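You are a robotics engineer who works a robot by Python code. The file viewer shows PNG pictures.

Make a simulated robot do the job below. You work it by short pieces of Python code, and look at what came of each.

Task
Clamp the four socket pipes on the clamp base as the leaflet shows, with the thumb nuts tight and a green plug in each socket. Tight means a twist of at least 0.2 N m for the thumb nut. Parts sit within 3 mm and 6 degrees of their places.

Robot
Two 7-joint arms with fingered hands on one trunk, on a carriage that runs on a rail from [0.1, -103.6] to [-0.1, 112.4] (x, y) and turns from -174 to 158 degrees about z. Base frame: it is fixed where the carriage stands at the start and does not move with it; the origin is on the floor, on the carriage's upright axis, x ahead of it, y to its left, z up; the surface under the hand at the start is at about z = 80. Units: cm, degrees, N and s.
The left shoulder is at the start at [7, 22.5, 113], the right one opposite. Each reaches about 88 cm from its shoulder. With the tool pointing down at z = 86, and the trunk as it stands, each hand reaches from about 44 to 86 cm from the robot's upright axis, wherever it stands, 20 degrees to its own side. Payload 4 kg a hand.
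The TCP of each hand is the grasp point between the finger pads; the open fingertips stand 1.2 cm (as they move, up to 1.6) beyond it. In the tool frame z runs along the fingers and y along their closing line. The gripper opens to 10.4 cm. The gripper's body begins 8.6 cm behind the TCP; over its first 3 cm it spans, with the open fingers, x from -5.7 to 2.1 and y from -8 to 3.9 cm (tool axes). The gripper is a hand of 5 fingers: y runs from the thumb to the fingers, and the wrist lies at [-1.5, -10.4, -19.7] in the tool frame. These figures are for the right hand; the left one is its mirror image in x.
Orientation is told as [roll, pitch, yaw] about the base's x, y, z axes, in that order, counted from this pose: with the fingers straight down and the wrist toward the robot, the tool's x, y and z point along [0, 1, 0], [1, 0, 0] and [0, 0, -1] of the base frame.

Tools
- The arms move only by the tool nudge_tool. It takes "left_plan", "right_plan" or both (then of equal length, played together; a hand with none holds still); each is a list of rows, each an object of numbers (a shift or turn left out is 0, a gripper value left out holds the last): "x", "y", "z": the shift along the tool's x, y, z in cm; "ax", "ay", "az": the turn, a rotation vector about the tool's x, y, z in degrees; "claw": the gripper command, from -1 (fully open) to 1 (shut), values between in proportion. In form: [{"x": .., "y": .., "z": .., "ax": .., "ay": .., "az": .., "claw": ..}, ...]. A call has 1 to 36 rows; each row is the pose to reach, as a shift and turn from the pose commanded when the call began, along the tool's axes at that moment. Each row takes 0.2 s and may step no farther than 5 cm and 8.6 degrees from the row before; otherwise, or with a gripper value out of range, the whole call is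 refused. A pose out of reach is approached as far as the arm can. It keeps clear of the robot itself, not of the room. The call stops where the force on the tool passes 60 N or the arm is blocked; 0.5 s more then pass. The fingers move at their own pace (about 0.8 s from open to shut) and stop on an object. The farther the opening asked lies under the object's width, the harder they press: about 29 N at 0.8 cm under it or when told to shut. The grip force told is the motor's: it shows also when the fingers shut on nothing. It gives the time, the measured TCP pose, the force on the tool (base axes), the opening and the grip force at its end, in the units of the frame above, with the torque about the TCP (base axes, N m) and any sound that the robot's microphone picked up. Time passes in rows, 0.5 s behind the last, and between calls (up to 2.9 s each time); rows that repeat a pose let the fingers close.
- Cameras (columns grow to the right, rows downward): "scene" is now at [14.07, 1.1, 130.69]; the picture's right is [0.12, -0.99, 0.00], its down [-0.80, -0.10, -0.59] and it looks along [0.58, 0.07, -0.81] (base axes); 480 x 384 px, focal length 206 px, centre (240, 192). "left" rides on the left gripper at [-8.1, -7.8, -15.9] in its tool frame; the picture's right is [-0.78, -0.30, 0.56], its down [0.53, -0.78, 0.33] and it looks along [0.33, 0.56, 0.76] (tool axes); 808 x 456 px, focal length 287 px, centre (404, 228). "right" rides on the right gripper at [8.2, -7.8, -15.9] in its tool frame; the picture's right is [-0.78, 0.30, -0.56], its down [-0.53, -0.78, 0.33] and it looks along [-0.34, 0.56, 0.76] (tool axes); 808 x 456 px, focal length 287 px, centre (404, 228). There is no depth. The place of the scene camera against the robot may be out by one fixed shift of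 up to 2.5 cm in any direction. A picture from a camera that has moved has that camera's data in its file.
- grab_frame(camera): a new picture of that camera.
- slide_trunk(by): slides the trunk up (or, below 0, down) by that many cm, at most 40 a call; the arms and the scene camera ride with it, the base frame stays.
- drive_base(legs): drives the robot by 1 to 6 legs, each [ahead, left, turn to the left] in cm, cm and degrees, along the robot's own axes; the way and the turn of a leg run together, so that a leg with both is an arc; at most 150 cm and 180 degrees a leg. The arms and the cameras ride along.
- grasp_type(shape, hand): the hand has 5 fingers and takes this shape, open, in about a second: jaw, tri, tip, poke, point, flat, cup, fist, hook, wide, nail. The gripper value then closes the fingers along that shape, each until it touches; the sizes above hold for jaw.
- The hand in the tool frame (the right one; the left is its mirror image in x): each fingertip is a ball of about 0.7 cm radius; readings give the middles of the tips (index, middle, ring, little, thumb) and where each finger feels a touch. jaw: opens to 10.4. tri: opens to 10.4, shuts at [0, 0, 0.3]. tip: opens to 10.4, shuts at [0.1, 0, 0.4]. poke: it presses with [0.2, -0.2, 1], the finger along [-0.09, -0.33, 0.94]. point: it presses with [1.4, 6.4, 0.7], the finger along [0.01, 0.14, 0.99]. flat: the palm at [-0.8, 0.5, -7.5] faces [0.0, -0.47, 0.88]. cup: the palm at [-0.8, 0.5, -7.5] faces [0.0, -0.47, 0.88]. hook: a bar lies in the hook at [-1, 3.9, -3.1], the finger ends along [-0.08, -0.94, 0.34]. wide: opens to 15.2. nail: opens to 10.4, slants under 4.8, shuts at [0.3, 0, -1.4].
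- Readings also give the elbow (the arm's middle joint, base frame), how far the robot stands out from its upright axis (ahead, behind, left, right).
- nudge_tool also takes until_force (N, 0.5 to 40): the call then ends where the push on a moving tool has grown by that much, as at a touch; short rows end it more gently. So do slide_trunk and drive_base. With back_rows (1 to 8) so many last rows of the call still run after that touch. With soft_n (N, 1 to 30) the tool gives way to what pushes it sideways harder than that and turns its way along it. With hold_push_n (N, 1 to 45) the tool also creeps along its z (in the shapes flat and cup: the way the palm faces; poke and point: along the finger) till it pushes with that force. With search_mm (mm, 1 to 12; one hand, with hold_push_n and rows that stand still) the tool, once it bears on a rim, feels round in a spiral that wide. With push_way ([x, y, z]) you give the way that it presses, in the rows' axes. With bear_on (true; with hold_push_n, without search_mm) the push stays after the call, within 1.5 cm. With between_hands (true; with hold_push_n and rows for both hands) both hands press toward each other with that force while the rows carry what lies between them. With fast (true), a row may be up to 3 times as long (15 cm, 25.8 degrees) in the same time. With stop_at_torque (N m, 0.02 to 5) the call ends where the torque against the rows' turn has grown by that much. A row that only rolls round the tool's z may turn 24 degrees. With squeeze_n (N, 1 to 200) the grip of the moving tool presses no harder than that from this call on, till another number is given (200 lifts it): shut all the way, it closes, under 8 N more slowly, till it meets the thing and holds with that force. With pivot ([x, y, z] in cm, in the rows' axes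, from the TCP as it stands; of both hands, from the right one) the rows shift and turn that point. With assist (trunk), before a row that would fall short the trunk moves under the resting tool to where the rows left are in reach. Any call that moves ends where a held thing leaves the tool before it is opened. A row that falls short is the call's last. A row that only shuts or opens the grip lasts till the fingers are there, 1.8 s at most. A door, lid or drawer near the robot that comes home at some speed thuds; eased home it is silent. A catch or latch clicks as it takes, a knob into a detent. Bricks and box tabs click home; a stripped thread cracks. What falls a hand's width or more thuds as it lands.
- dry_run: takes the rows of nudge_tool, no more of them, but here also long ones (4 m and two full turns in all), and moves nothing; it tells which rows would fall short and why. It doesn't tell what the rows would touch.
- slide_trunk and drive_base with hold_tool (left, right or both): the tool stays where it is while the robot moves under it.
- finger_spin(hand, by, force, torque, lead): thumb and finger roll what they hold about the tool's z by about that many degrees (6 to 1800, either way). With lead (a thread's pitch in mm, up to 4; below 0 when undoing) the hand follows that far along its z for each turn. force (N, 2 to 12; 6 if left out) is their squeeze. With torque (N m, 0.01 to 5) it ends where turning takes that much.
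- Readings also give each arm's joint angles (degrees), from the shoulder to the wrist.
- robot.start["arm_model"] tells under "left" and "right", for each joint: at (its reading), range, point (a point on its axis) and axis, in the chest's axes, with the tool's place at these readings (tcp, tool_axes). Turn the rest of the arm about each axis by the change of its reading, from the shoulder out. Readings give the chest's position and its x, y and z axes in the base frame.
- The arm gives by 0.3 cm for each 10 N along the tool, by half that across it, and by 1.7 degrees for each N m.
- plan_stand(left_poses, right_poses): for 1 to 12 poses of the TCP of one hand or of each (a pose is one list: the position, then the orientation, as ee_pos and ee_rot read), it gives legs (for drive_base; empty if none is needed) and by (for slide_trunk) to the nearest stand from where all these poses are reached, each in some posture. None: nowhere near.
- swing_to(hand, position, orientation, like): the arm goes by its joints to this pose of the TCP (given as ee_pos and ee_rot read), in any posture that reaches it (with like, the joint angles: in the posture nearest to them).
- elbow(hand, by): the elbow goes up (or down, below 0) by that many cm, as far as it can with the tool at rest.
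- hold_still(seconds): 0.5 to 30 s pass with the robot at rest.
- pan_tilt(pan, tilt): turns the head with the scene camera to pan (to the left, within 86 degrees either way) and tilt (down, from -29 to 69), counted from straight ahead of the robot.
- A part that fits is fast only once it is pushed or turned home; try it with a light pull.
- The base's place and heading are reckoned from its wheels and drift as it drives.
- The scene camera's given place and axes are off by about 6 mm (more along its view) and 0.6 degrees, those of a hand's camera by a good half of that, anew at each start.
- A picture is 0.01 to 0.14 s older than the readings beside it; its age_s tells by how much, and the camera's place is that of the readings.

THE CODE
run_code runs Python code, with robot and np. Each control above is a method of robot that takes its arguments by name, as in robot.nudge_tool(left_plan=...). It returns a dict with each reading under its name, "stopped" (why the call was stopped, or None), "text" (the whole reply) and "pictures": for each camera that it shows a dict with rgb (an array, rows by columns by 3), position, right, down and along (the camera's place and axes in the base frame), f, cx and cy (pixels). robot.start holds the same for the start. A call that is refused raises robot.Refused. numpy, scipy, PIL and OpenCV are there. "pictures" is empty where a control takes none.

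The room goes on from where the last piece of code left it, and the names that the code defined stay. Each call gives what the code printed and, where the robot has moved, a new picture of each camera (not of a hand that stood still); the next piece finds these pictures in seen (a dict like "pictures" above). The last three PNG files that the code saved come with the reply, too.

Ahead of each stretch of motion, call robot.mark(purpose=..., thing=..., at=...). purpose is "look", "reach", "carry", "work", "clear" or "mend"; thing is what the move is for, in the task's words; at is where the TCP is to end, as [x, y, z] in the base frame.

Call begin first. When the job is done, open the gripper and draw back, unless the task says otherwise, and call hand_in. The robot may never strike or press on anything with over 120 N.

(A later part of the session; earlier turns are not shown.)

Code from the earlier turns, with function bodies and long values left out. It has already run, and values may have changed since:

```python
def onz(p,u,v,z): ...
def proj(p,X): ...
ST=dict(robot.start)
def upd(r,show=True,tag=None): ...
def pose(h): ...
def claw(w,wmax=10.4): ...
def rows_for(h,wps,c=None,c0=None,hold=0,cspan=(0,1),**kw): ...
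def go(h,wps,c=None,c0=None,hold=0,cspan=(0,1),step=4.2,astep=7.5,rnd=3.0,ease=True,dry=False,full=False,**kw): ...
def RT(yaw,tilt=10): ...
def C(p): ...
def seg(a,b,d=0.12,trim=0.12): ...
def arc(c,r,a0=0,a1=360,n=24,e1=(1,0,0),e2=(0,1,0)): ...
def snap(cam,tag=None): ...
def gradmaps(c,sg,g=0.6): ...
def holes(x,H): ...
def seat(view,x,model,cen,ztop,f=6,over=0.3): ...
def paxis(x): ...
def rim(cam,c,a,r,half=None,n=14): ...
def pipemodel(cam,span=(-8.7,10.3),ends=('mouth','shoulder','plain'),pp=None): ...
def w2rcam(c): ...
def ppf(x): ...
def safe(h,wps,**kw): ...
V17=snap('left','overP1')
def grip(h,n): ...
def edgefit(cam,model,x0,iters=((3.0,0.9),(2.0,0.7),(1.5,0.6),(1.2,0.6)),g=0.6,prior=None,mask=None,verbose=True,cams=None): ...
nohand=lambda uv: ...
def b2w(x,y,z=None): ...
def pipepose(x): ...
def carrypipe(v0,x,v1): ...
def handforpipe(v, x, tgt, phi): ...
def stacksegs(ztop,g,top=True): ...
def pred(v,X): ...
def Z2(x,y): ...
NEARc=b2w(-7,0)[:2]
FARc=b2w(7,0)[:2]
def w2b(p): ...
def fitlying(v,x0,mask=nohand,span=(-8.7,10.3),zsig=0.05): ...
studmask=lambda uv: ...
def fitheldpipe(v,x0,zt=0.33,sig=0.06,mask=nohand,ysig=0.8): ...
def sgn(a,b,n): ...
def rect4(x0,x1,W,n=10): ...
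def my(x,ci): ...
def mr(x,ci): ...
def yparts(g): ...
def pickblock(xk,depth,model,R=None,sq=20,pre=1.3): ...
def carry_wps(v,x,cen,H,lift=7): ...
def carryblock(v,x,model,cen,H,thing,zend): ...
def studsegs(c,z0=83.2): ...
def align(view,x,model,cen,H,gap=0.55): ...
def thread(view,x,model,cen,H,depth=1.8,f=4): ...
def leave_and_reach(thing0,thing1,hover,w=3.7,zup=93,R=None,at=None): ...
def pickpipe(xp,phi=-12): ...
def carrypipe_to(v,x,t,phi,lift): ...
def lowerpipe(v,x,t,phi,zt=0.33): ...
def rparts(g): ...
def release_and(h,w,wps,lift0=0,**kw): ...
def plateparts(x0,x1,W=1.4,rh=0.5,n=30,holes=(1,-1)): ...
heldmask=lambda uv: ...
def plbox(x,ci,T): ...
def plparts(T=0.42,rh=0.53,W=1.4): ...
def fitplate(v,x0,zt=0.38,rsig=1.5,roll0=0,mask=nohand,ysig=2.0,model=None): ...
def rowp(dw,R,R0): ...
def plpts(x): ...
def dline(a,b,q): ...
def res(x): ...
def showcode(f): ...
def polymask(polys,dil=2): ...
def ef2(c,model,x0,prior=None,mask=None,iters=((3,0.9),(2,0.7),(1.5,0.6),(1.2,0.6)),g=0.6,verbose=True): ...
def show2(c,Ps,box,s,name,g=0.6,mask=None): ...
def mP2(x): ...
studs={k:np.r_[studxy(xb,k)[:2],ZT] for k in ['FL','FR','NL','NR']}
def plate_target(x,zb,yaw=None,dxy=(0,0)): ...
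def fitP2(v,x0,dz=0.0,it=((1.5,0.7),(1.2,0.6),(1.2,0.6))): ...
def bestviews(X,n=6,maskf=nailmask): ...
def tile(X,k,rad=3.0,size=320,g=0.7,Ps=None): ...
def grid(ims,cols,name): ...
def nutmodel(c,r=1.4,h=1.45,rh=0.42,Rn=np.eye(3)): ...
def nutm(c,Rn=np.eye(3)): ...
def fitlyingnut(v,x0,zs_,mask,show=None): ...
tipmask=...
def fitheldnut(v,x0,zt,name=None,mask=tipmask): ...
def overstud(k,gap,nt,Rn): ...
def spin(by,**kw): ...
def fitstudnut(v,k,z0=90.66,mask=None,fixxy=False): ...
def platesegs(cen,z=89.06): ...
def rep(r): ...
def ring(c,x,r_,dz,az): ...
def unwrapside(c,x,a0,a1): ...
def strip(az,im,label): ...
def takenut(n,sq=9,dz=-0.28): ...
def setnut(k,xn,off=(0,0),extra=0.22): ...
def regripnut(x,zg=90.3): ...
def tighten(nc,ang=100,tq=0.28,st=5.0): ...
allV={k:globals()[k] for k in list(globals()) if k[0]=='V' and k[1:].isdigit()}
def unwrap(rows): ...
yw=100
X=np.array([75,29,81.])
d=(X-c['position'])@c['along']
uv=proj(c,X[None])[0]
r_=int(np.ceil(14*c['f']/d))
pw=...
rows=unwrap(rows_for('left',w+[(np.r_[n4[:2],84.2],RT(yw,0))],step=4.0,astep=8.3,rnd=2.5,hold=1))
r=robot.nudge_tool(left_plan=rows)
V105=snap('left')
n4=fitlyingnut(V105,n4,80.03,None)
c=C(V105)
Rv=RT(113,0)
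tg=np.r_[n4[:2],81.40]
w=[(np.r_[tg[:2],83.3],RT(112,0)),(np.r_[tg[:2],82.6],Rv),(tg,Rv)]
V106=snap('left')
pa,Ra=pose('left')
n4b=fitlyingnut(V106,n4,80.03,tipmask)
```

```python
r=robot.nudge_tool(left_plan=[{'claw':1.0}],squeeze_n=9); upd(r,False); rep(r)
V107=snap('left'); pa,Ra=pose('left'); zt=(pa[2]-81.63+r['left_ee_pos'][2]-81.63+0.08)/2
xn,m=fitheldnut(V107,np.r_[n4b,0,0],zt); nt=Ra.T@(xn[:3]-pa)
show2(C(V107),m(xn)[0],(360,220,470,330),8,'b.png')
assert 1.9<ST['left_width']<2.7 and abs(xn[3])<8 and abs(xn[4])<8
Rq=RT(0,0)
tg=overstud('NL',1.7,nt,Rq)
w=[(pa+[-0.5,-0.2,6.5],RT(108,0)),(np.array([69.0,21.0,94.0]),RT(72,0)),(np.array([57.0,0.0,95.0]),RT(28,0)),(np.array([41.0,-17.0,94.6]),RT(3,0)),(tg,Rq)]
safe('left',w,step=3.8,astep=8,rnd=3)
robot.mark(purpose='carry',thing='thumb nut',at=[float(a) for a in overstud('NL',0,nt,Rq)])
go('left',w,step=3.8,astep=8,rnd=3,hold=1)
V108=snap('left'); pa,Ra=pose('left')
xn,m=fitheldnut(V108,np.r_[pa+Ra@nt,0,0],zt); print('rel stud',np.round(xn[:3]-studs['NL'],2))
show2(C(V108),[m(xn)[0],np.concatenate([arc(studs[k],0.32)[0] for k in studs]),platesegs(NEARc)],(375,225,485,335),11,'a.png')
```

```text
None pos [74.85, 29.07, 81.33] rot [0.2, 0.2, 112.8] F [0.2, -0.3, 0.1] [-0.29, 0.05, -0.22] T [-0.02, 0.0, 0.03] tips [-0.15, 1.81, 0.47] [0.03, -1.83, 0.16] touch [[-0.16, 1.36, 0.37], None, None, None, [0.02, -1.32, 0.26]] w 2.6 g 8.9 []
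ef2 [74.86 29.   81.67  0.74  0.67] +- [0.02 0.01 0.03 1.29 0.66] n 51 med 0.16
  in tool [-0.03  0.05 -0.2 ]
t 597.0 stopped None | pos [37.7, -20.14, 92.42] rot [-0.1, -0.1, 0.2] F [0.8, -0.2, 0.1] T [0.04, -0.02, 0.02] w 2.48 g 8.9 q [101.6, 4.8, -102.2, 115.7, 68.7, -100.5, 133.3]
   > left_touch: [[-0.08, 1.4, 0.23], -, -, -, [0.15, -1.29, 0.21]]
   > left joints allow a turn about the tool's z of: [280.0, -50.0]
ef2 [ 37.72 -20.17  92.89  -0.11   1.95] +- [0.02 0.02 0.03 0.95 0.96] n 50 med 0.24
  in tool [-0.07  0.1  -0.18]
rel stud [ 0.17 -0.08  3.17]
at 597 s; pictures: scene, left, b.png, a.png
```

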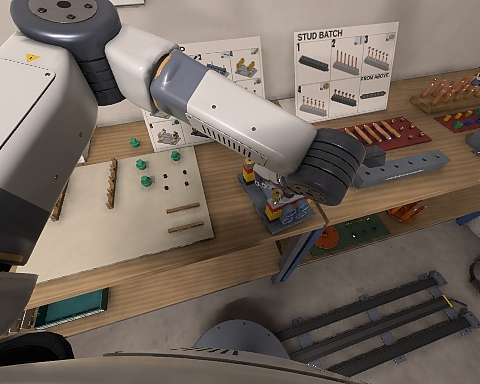

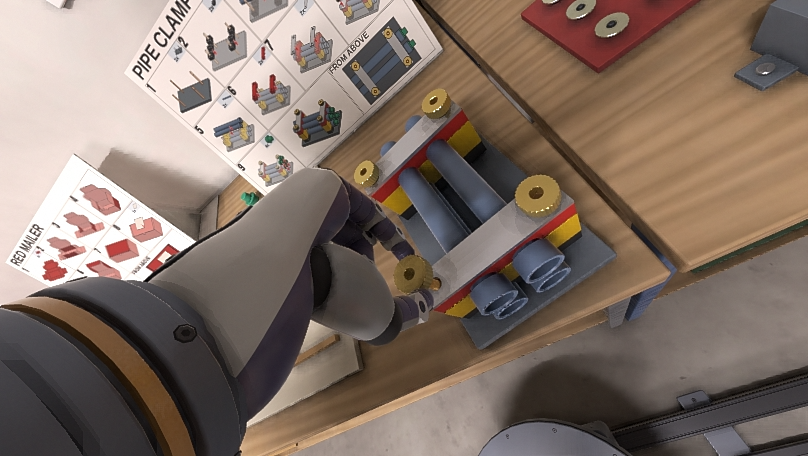

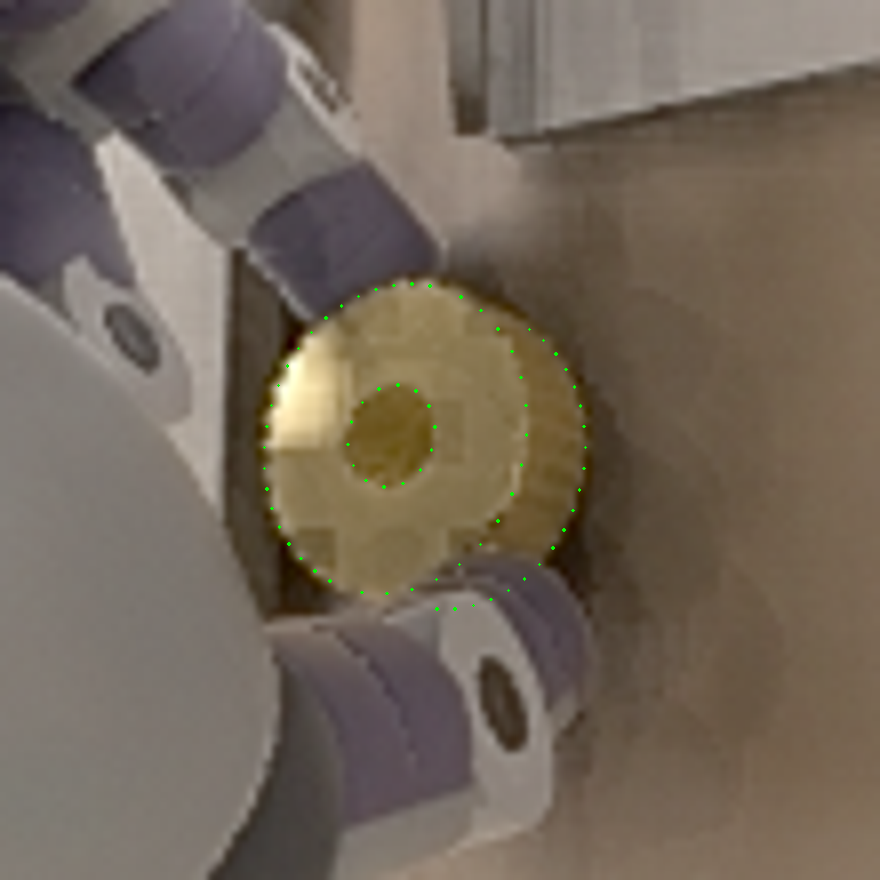

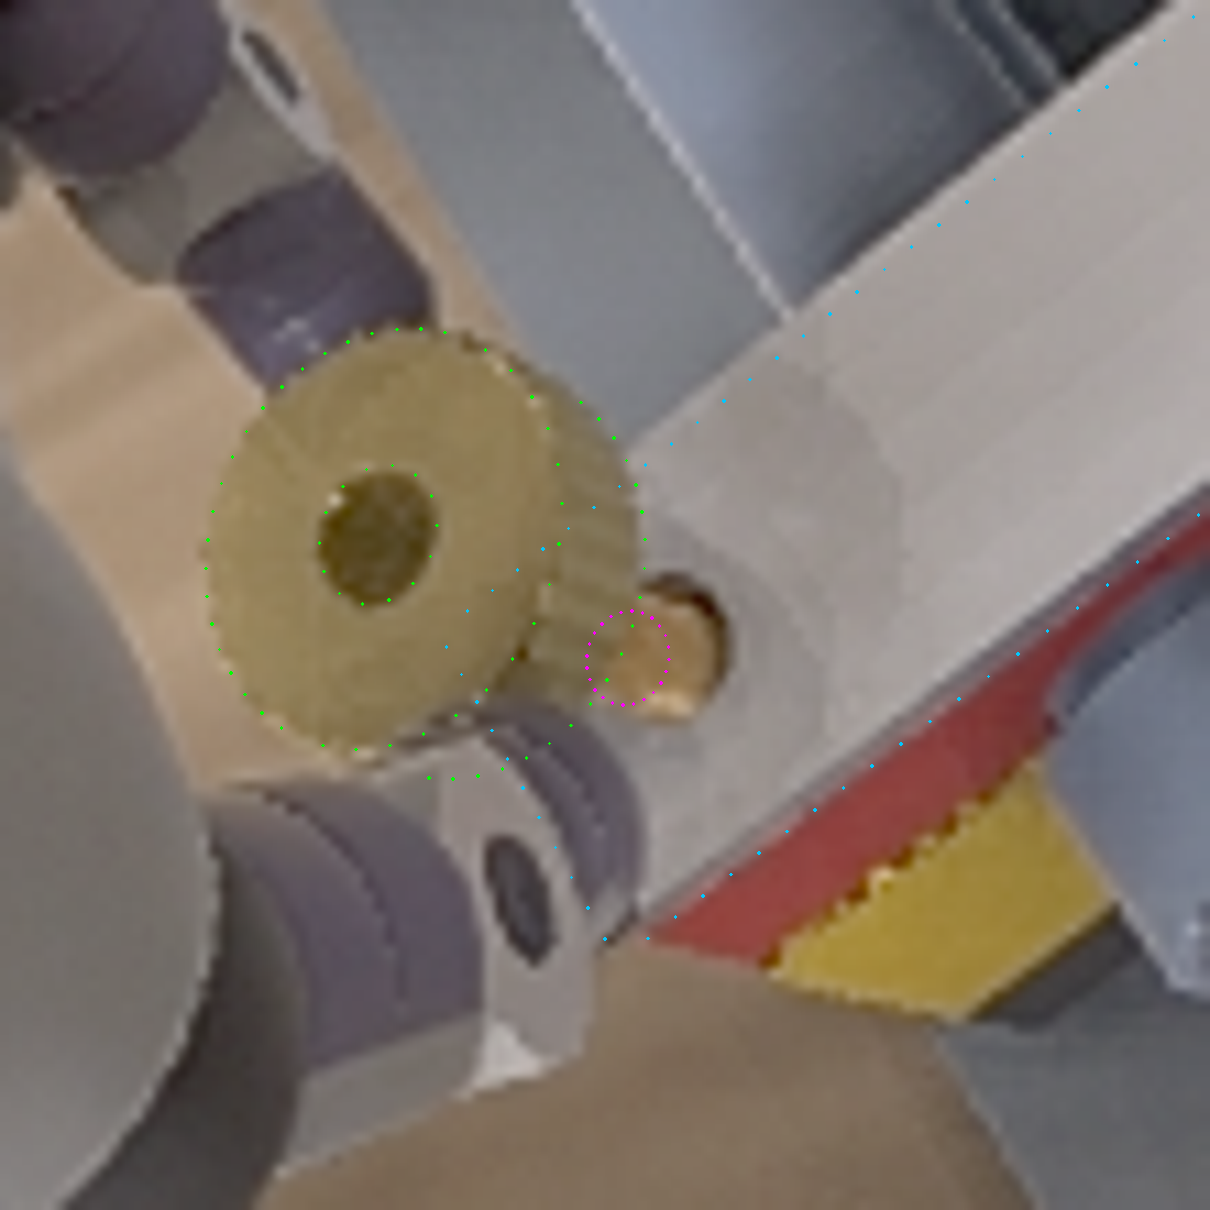

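```python
offs=[]
for k in ['NR','FR','FL']:
    x_,m_=fitstudnut(V108,k,90.66); offs.append(x_[:2]-studs[k][:2]); print(k,np.round(offs[-1],2))
off=np.array([0.08,0.0])*0.5+offs[0]*0.5; print(off)
V109,xn=setnut('NL',xn,off=off)
```

```text
ef2 [ 38.99 -29.59  90.66] +- [0.01 0.01 0.01] n 69 med 0.17
NR [ 0.02 -0.01]
ef2 [ 52.78 -27.54  90.66] +- [0.02 0.01 0.01] n 71 med 0.28
FR [-0.03 -0.04]
ef2 [ 51.36 -18.08  90.66] +- [0.02 0.01 0.01] n 71 med 0.32
FL [-0.03 -0.07]
[ 0.04910992 -0.00452812]
stopped in row 7 (left hand): the force on the tool changed by as much as was asked; the commanded pose now lies on the row's line, as far along as the tool got pos [37.6, -19.96, 90.93] rot [-0.1, -0.1, 0.2] F [1.1, 0.3, 0.9] None T [-0.02, 0.03, 0.01] tips [0.03, 1.88, 0.28] [-0.05, -1.8, 0.16] touch [[-0.16, 1.53, 0.23], None, None, None, [0.16, -1.27, 0.19]] w 2.54 g 8.9 []
ef2 [ 37.64 -20.13  91.15   0.95   1.5 ] +- [0.01 0.01 0.02 0.85 1.1 ] n 51 med 0.26
  in tool [-0.06  0.11 -0.19]
rel stud [ 0.09 -0.04  1.43]
at 599 s; pictures: scene, left, a.png
```

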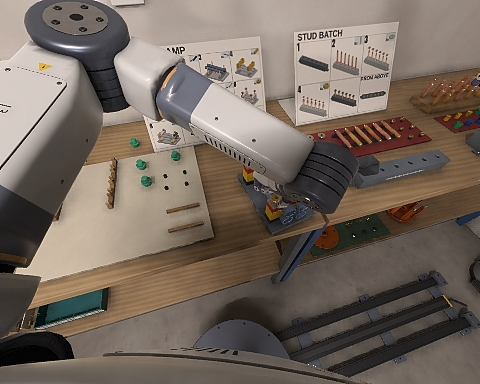

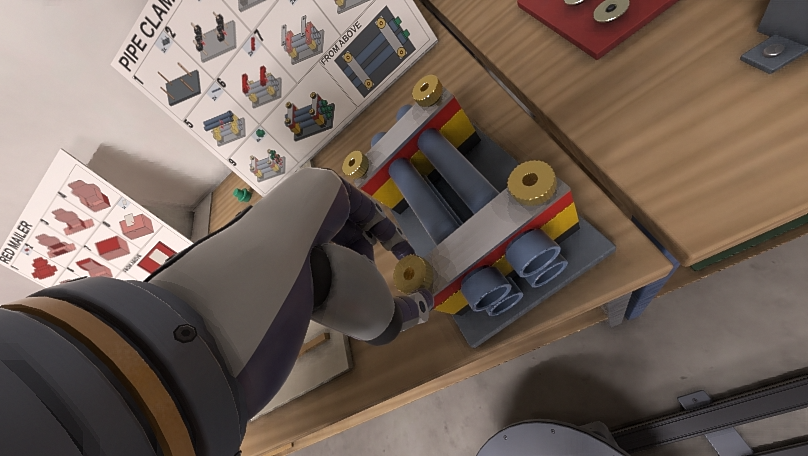

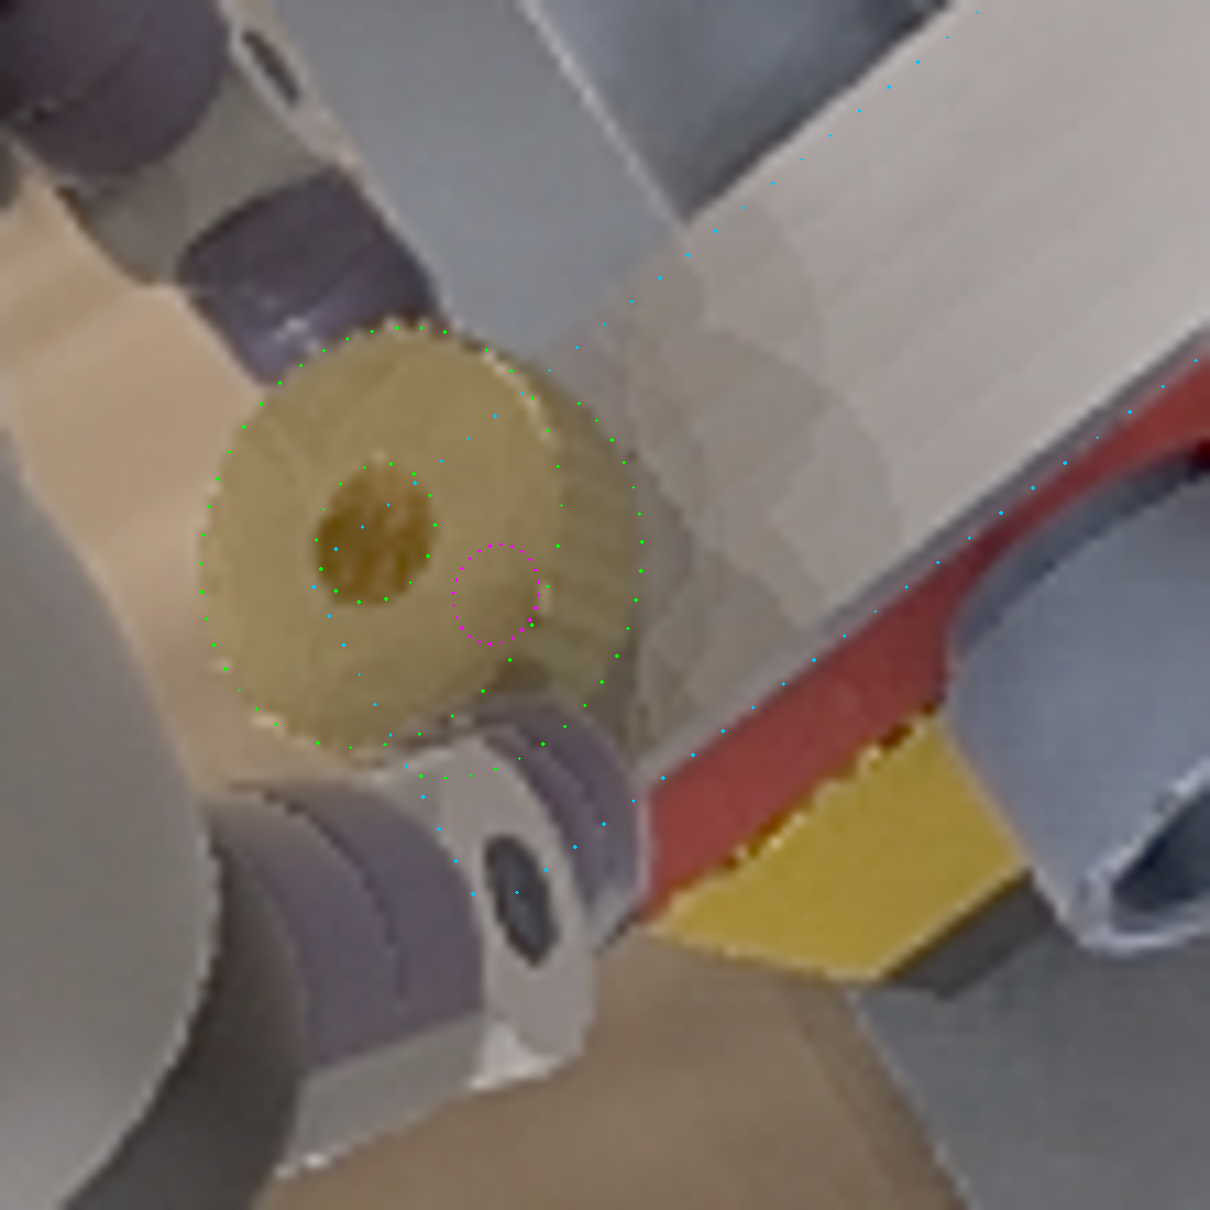

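```python
robot.mark(purpose='work',thing='thumb nut',at=[37.55,-20.1,90.35])
r=spin(1080,lead=1.25,torque=0.08,force=6)
V110=snap('left'); pa,Ra=pose('left'); print(np.round(pa,2))
x,m=fitstudnut(V110,'NL',90.72,mask=tipmask); print(np.round(Ra.T@(x-pa),2), np.round(x-studs['NL'],2))
x_,m_=fitstudnut(V110,'NR',90.66); print(np.round(x_-studs['NR'],2))
show2(C(V110),[m(x)[0],np.concatenate([arc(studs[k],0.32)[0] for k in studs]),platesegs(NEARc)],(375,225,485,335),9,'a.png')
```

```text
clock: 656.7
left_ee_pos: [37.59, -20.05, 90.41]
left_ee_rot: [-0.1, -0.1, 0.2]
left_wrist_force: [-0.2, -0.2, -0.2]
left_ft_torque: [0.03, 0.02, 0.01]
left_width: 3.46
left_grip_force: 0.0
left_fingertips: [[-0.12, 2.24, 0.35], [0.79, -0.3, -5.07], [2.5, -0.53, -5.94], [3.71, -0.7, -6.46], [0.05, -2.35, 0.16]]
fingers rolled: 1079.0
strokes: 29
[ 37.47 -19.99  90.47]
ef2 [ 37.51 -20.17  90.72] +- [0.01 0.01 0.01] n 49 med 0.4
[-0.18  0.04 -0.24] [-0.03 -0.08  1.  ]
ef2 [ 38.88 -29.52  90.66] +- [0.01 0.01 0.01] n 70 med 0.25
[-0.09  0.07  0.94]
at 657 s; pictures: scene, left, a.png
```

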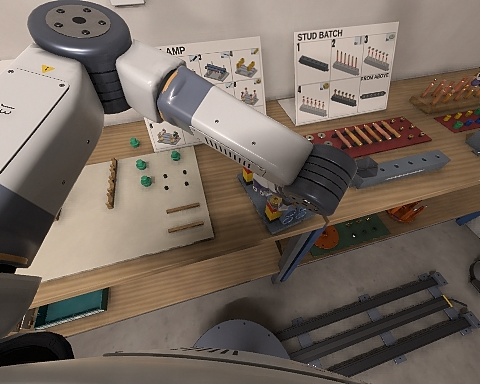

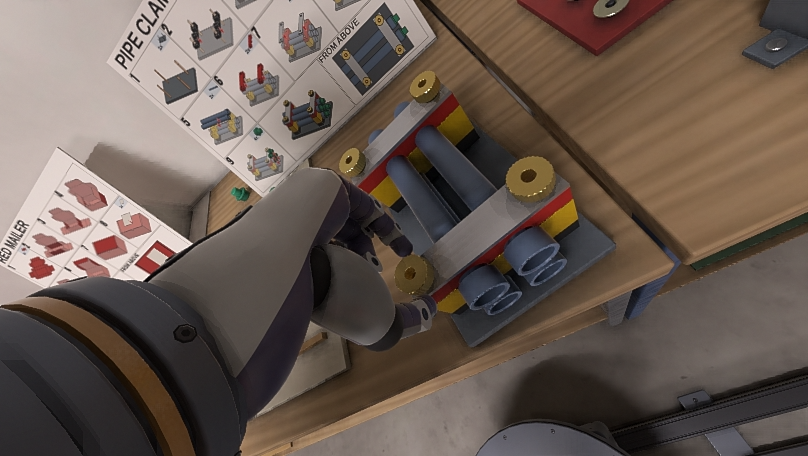

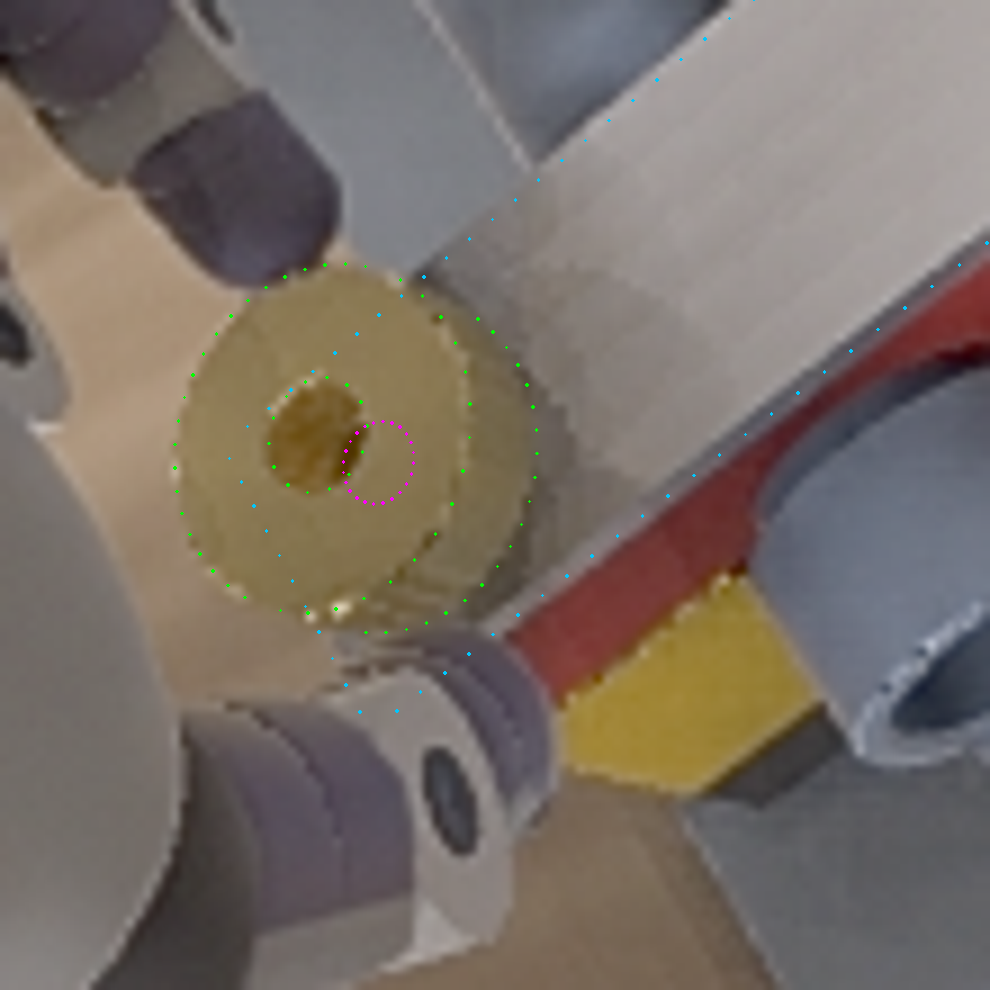

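```python
r=spin(720,lead=1.25,torque=0.08,force=6)
V111=snap('left'); pa,Ra=pose('left'); print(np.round(pa,2))
x,m=fitstudnut(V111,'NL',90.66,mask=tipmask); print(np.round(Ra.T@(x-pa),2), np.round(x-studs['NL'],2))
show2(C(V111),[m(x)[0],np.concatenate([arc(studs[k],0.32)[0] for k in studs]),platesegs(NEARc)],(375,225,485,335),9,'a.png')
```

```text
clock: 690.4
left_ee_pos: [37.67, -19.98, 90.48]
left_ee_rot: [0.5, -0.1, -34.8]
left_wrist_force: [-0.1, -0.5, -0.2]
left_mean force: [0.12, -0.21, 0.15]
left_ft_torque: [-0.01, -0.04, 0.02]
left_width: 2.82
left_grip_force: 0.0
left_fingertips: [[-0.01, 2.23, 0.33], [0.87, -0.34, -4.79], [2.42, -0.75, -5.59], [3.62, -0.84, -6.14], [0.0, -2.24, 0.3]]
fingers rolled: 262.0
strokes: 9
stopped: the twist at the wrist rose to the torque asked for
[ 37.69 -19.93  90.39]
ef2 [ 37.49 -20.14  90.66] +- [0.01 0.01 0.01] n 51 med 0.43
[-0.28 -0.05 -0.27] [-0.06 -0.05  0.94]
at 690 s; pictures: scene, left, a.png
```

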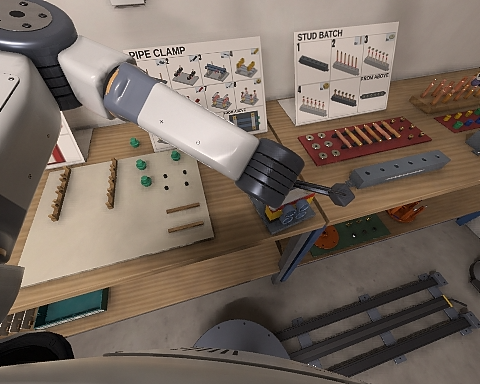

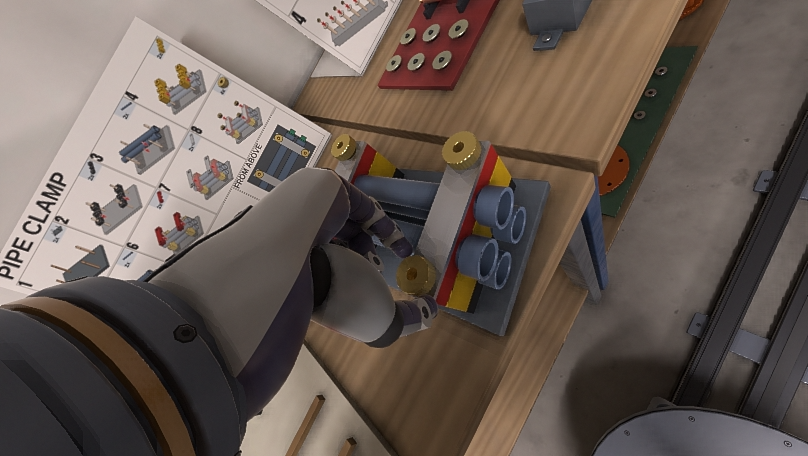

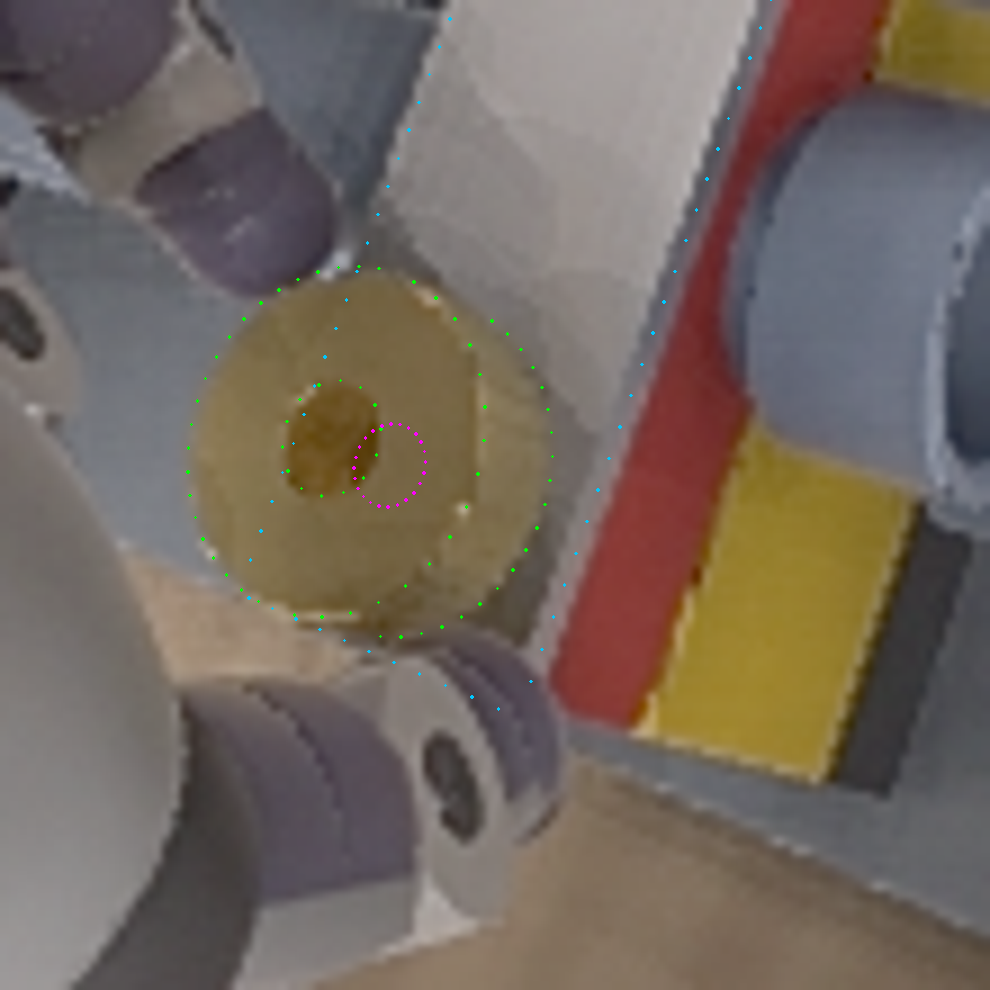

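```python
d=Ra.T@(np.r_[x[:2],90.36]-pa)-np.array([-0.04,0.0,0])
row=dict(x=float(d[0]),y=float(d[1]),z=float(d[2]))
r=robot.nudge_tool(left_plan=[row,row,dict(row,claw=1.0),dict(row,claw=1.0),dict(row,claw=1.0)],squeeze_n=200); upd(r,False); rep(r)
V112=snap('left')
x,m=fitstudnut(V112,'NL',90.66,mask=tipmask); pa,Ra=pose('left'); nc=Ra.T@(x-pa); print(np.round(nc,2))
assert ST['left_grip_force']>15 and np.linalg.norm(nc[:2])<0.25
r=tighten(nc*0.5,ang=100,tq=0.34)
V113=snap('left')
show2(C(V113),[],(360,210,490,340),8,'a.png')
```

```text
None pos [37.47, -20.26, 90.46] rot [0.3, -0.2, -34.7] F [-0.6, -2.3, 0.4] [-0.33, -1.32, 0.23] T [-0.05, 0.02, 0.0] tips [-0.14, 1.69, 0.38] [-0.03, -1.57, 0.22] touch [[-0.04, 1.31, 0.37], None, None, None, [0.13, -1.31, 0.3]] w 1.73 g 28.6 []
ef2 [ 37.56 -20.12  90.66] +- [0.01 0.01 0.01] n 49 med 0.3
[ 0.17  0.05 -0.15]
None pos [36.41, -19.41, 90.68] rot [-0.6, 0.2, -134.9] F [-18.1, 15.4, 4.7] None T [0.02, 0.12, 0.1] tips [-0.28, -0.33, 0.07] [-0.31, -0.75, 0.44] touch None w 0.01 g 29.0 []
at 698 s; pictures: scene, right, left, a.png
```

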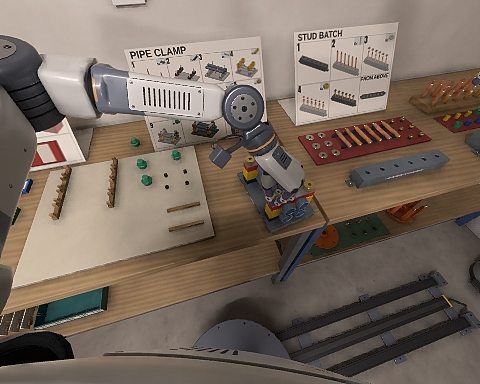

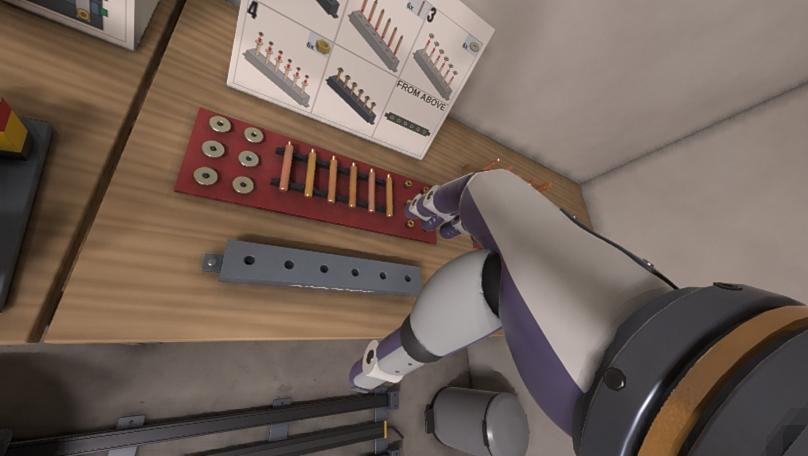

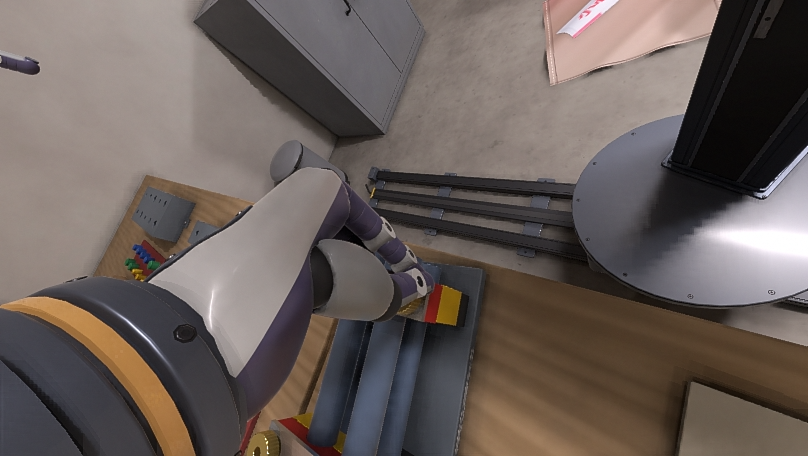

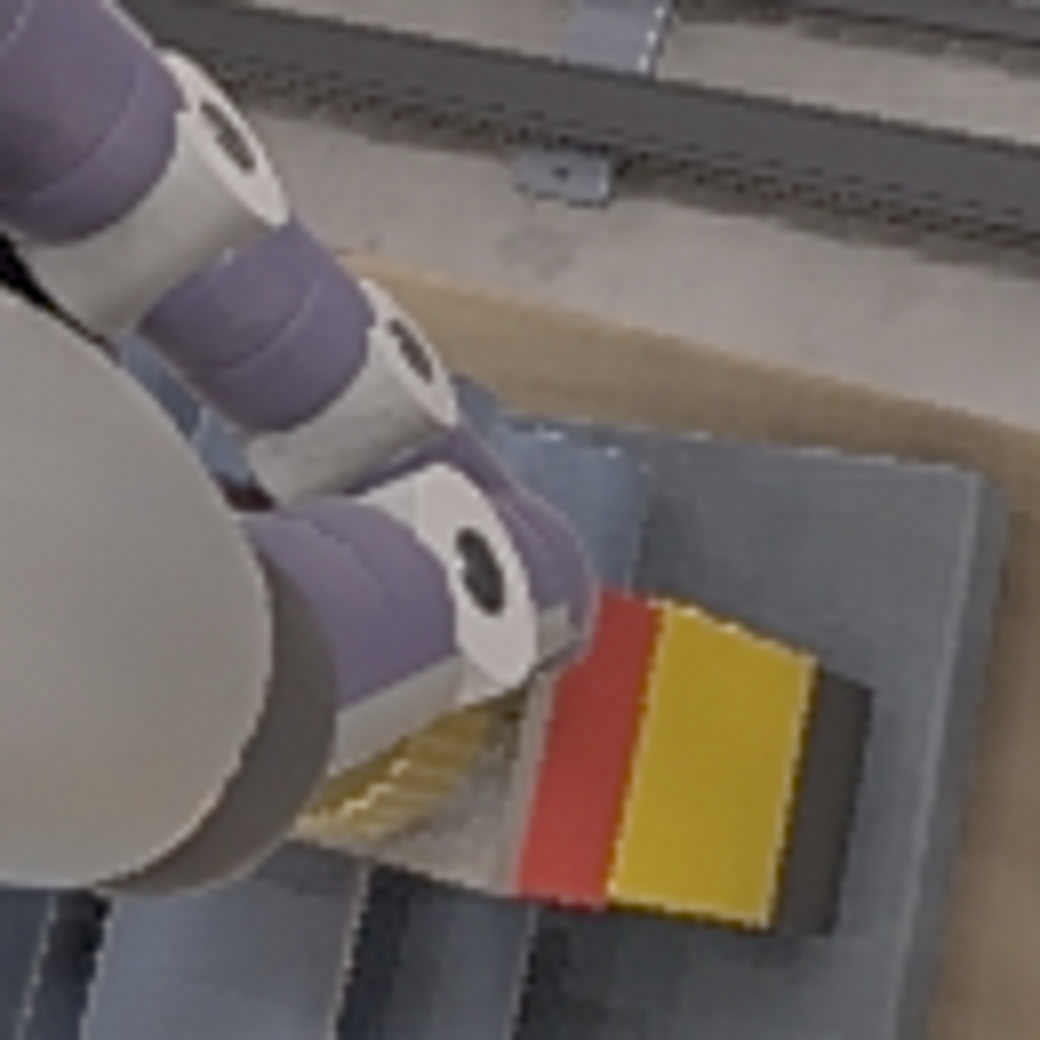

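```python
robot.mark(purpose='mend',thing='thumb nut',at=[36.2,-19.2,90.7])
pa,Ra=pose('left')
rows=[rowp([-0.7,0.55,0.1],Ra,Ra),rowp([-1.4,1.1,0.25],Ra,Ra),dict(rowp([-1.4,1.1,0.25],Ra,Ra)),dict(rowp([-1.4,1.1,0.25],Ra,Ra),claw=claw(4.4))]
r=robot.nudge_tool(left_plan=rows); upd(r,False); rep(r); print(r['left_joint angles'],r['chest position'])
V114=snap('left'); pa,Ra=pose('left'); print(np.round(pa,2))
S114=snap('scene')
show2(C(V114),[np.concatenate([arc(np.r_[studs[k][:2],90.66],1.3)[0] for k in studs]),np.concatenate([platesegs(NEARc),platesegs(FARc)]),np.concatenate([seg(b2w(*a,81.28),b2w(*b,81.28),0.4)[0] for a,b in [((-11,7),(11,7)),((-11,7),(-11,-7))]])],(220,200,540,456),5,'a.png')
```

```text
None pos [36.07, -19.02, 90.6] rot [0.1, 0.2, -134.6] F [-0.1, 0.1, 0.4] [-1.02, 0.8, -0.27] T [0.02, 0.0, -0.03] tips [-0.06, 2.9, 0.41] [-0.05, -2.96, 0.44] touch None w 4.22 g 0.2 []
[95.6, 27.1, -102.3, 107.2, 116.6, -49.7, -43.5] [-0.06, 0.02, 113.59]
[ 36.1  -18.95  90.61]
at 700 s; pictures: scene, right, left, a.png
```

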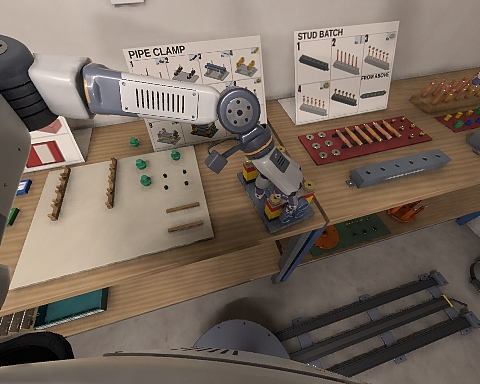

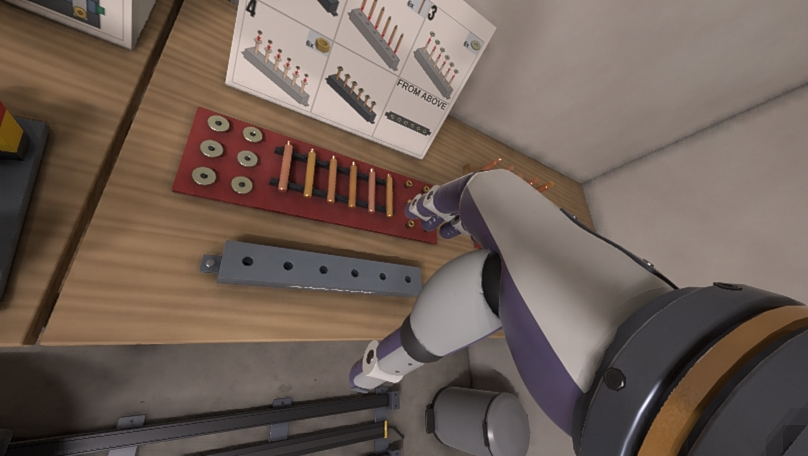

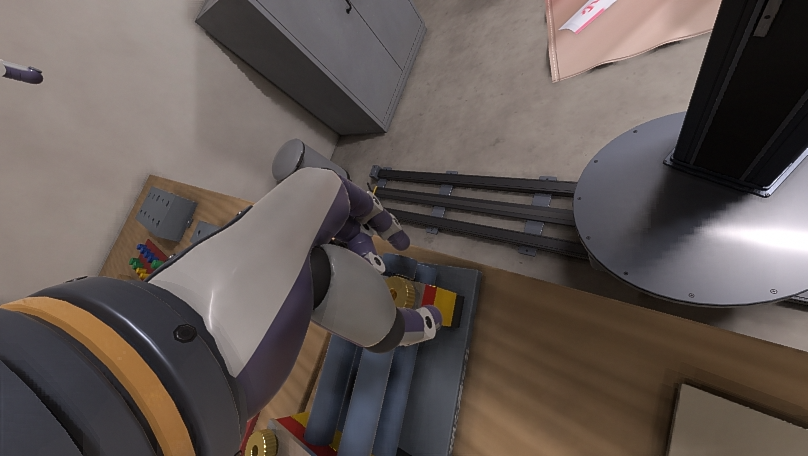

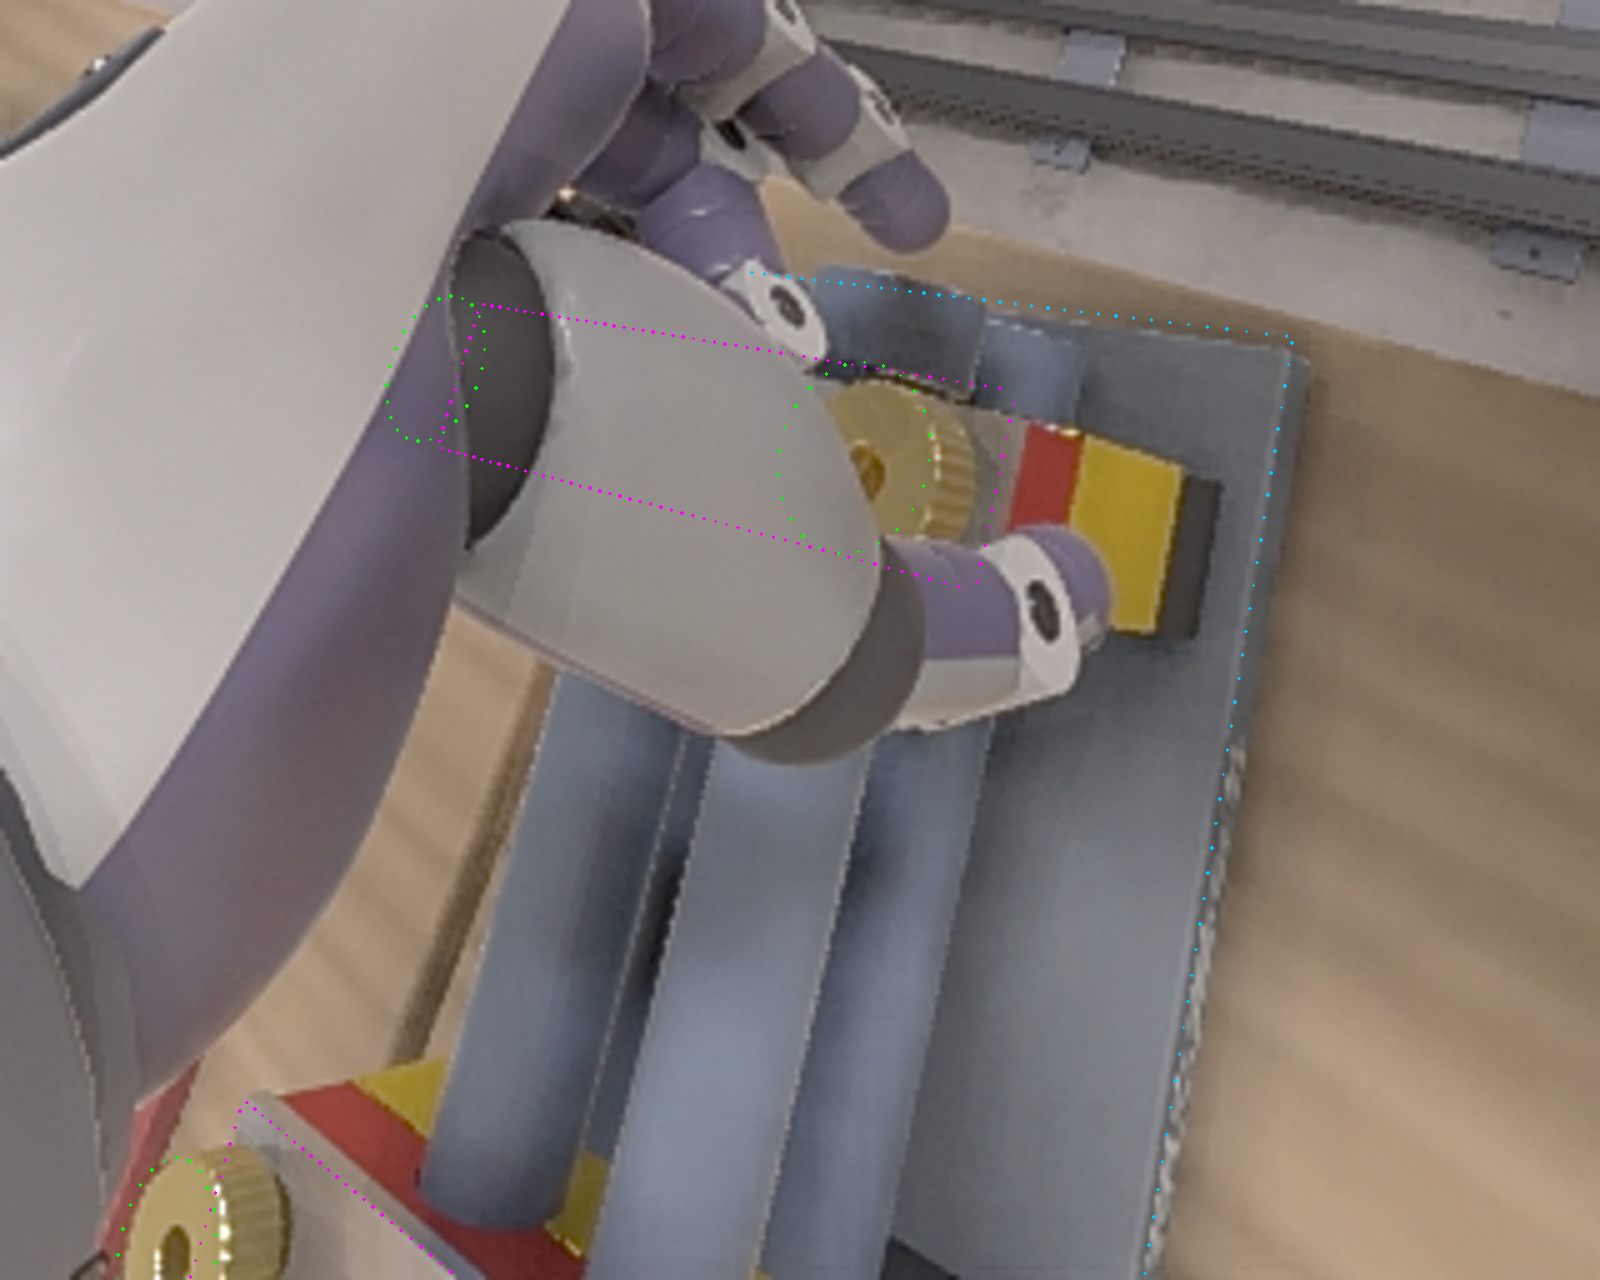

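```python
x,m=fitstudnut(V114,'NL',90.66,mask=polymask([[(0,298),(150,280),(237,213),(295,168),(337,166),(352,180),(380,205),(411,240),(405,250),(385,272),(384,277),(396,306),(420,306),(440,306),(442,325),(428,340),(395,346),(372,352),(310,325),(290,375),(247,420),(240,456),(0,456)]],1))
pa,Ra=pose('left'); print(np.round(Ra.T@(x-pa),2))
Rv=RT(-128,0)
tg=np.r_[x[:2],90.36]
robot.mark(purpose='mend',thing='thumb nut',at=[float(a) for a in tg])
go('left',[(tg,Rv)],step=0.7,astep=3,hold=1)
V115=snap('left'); x,m=fitstudnut(V115,'NL',90.66,mask=tipmask); pa,Ra=pose('left'); print(np.round(Ra.T@(x-pa),2),ST['left_fingertips'])
print(robot.dry_run(left_plan=[dict(az=float(a)) for a in range(5,61,5)])['text'])
show2(C(V115),[m(x)[0]],(375,225,485,335),9,'a.png')
```

```text
ef2 [ 37.75 -19.87  90.66] +- [0.01 0.01 0.01] n 29 med 0.38
[ 1.81 -0.5  -0.04]
t 701.0 stopped None | pos [37.7, -19.88, 90.45] rot [-0.1, 0.1, -128.0] F [0.3, 0.3, 0.2] T [0.0, 0.0, 0.0] w 4.22 g 0.0 q [96.4, 26.9, -104.1, 105.5, 115.0, -46.5, -38.4]
   > left joints allow a turn about the tool's z of: [150.0, -20.0]
ef2 [ 37.81 -19.82  90.66] +- [0.01 0.01 0.01] n 47 med 0.48
[-0.   -0.01 -0.24] [[-0.06, 2.9, 0.41], [0.8, -0.41, -4.79], [2.53, -0.68, -5.63], [3.62, -0.84, -6.27], [-0.05, -2.96, 0.44]]
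every row is in reach
left fingertips at the last pose, as now bent (base frame): [[34.9, -19.5, 90.0], [38.0, -20.7, 95.2], [38.1, -22.5, 96.0], [38.0, -23.6, 96.6], [40.7, -20.3, 90.0]]
at 701 s; pictures: scene, left, a.png
```

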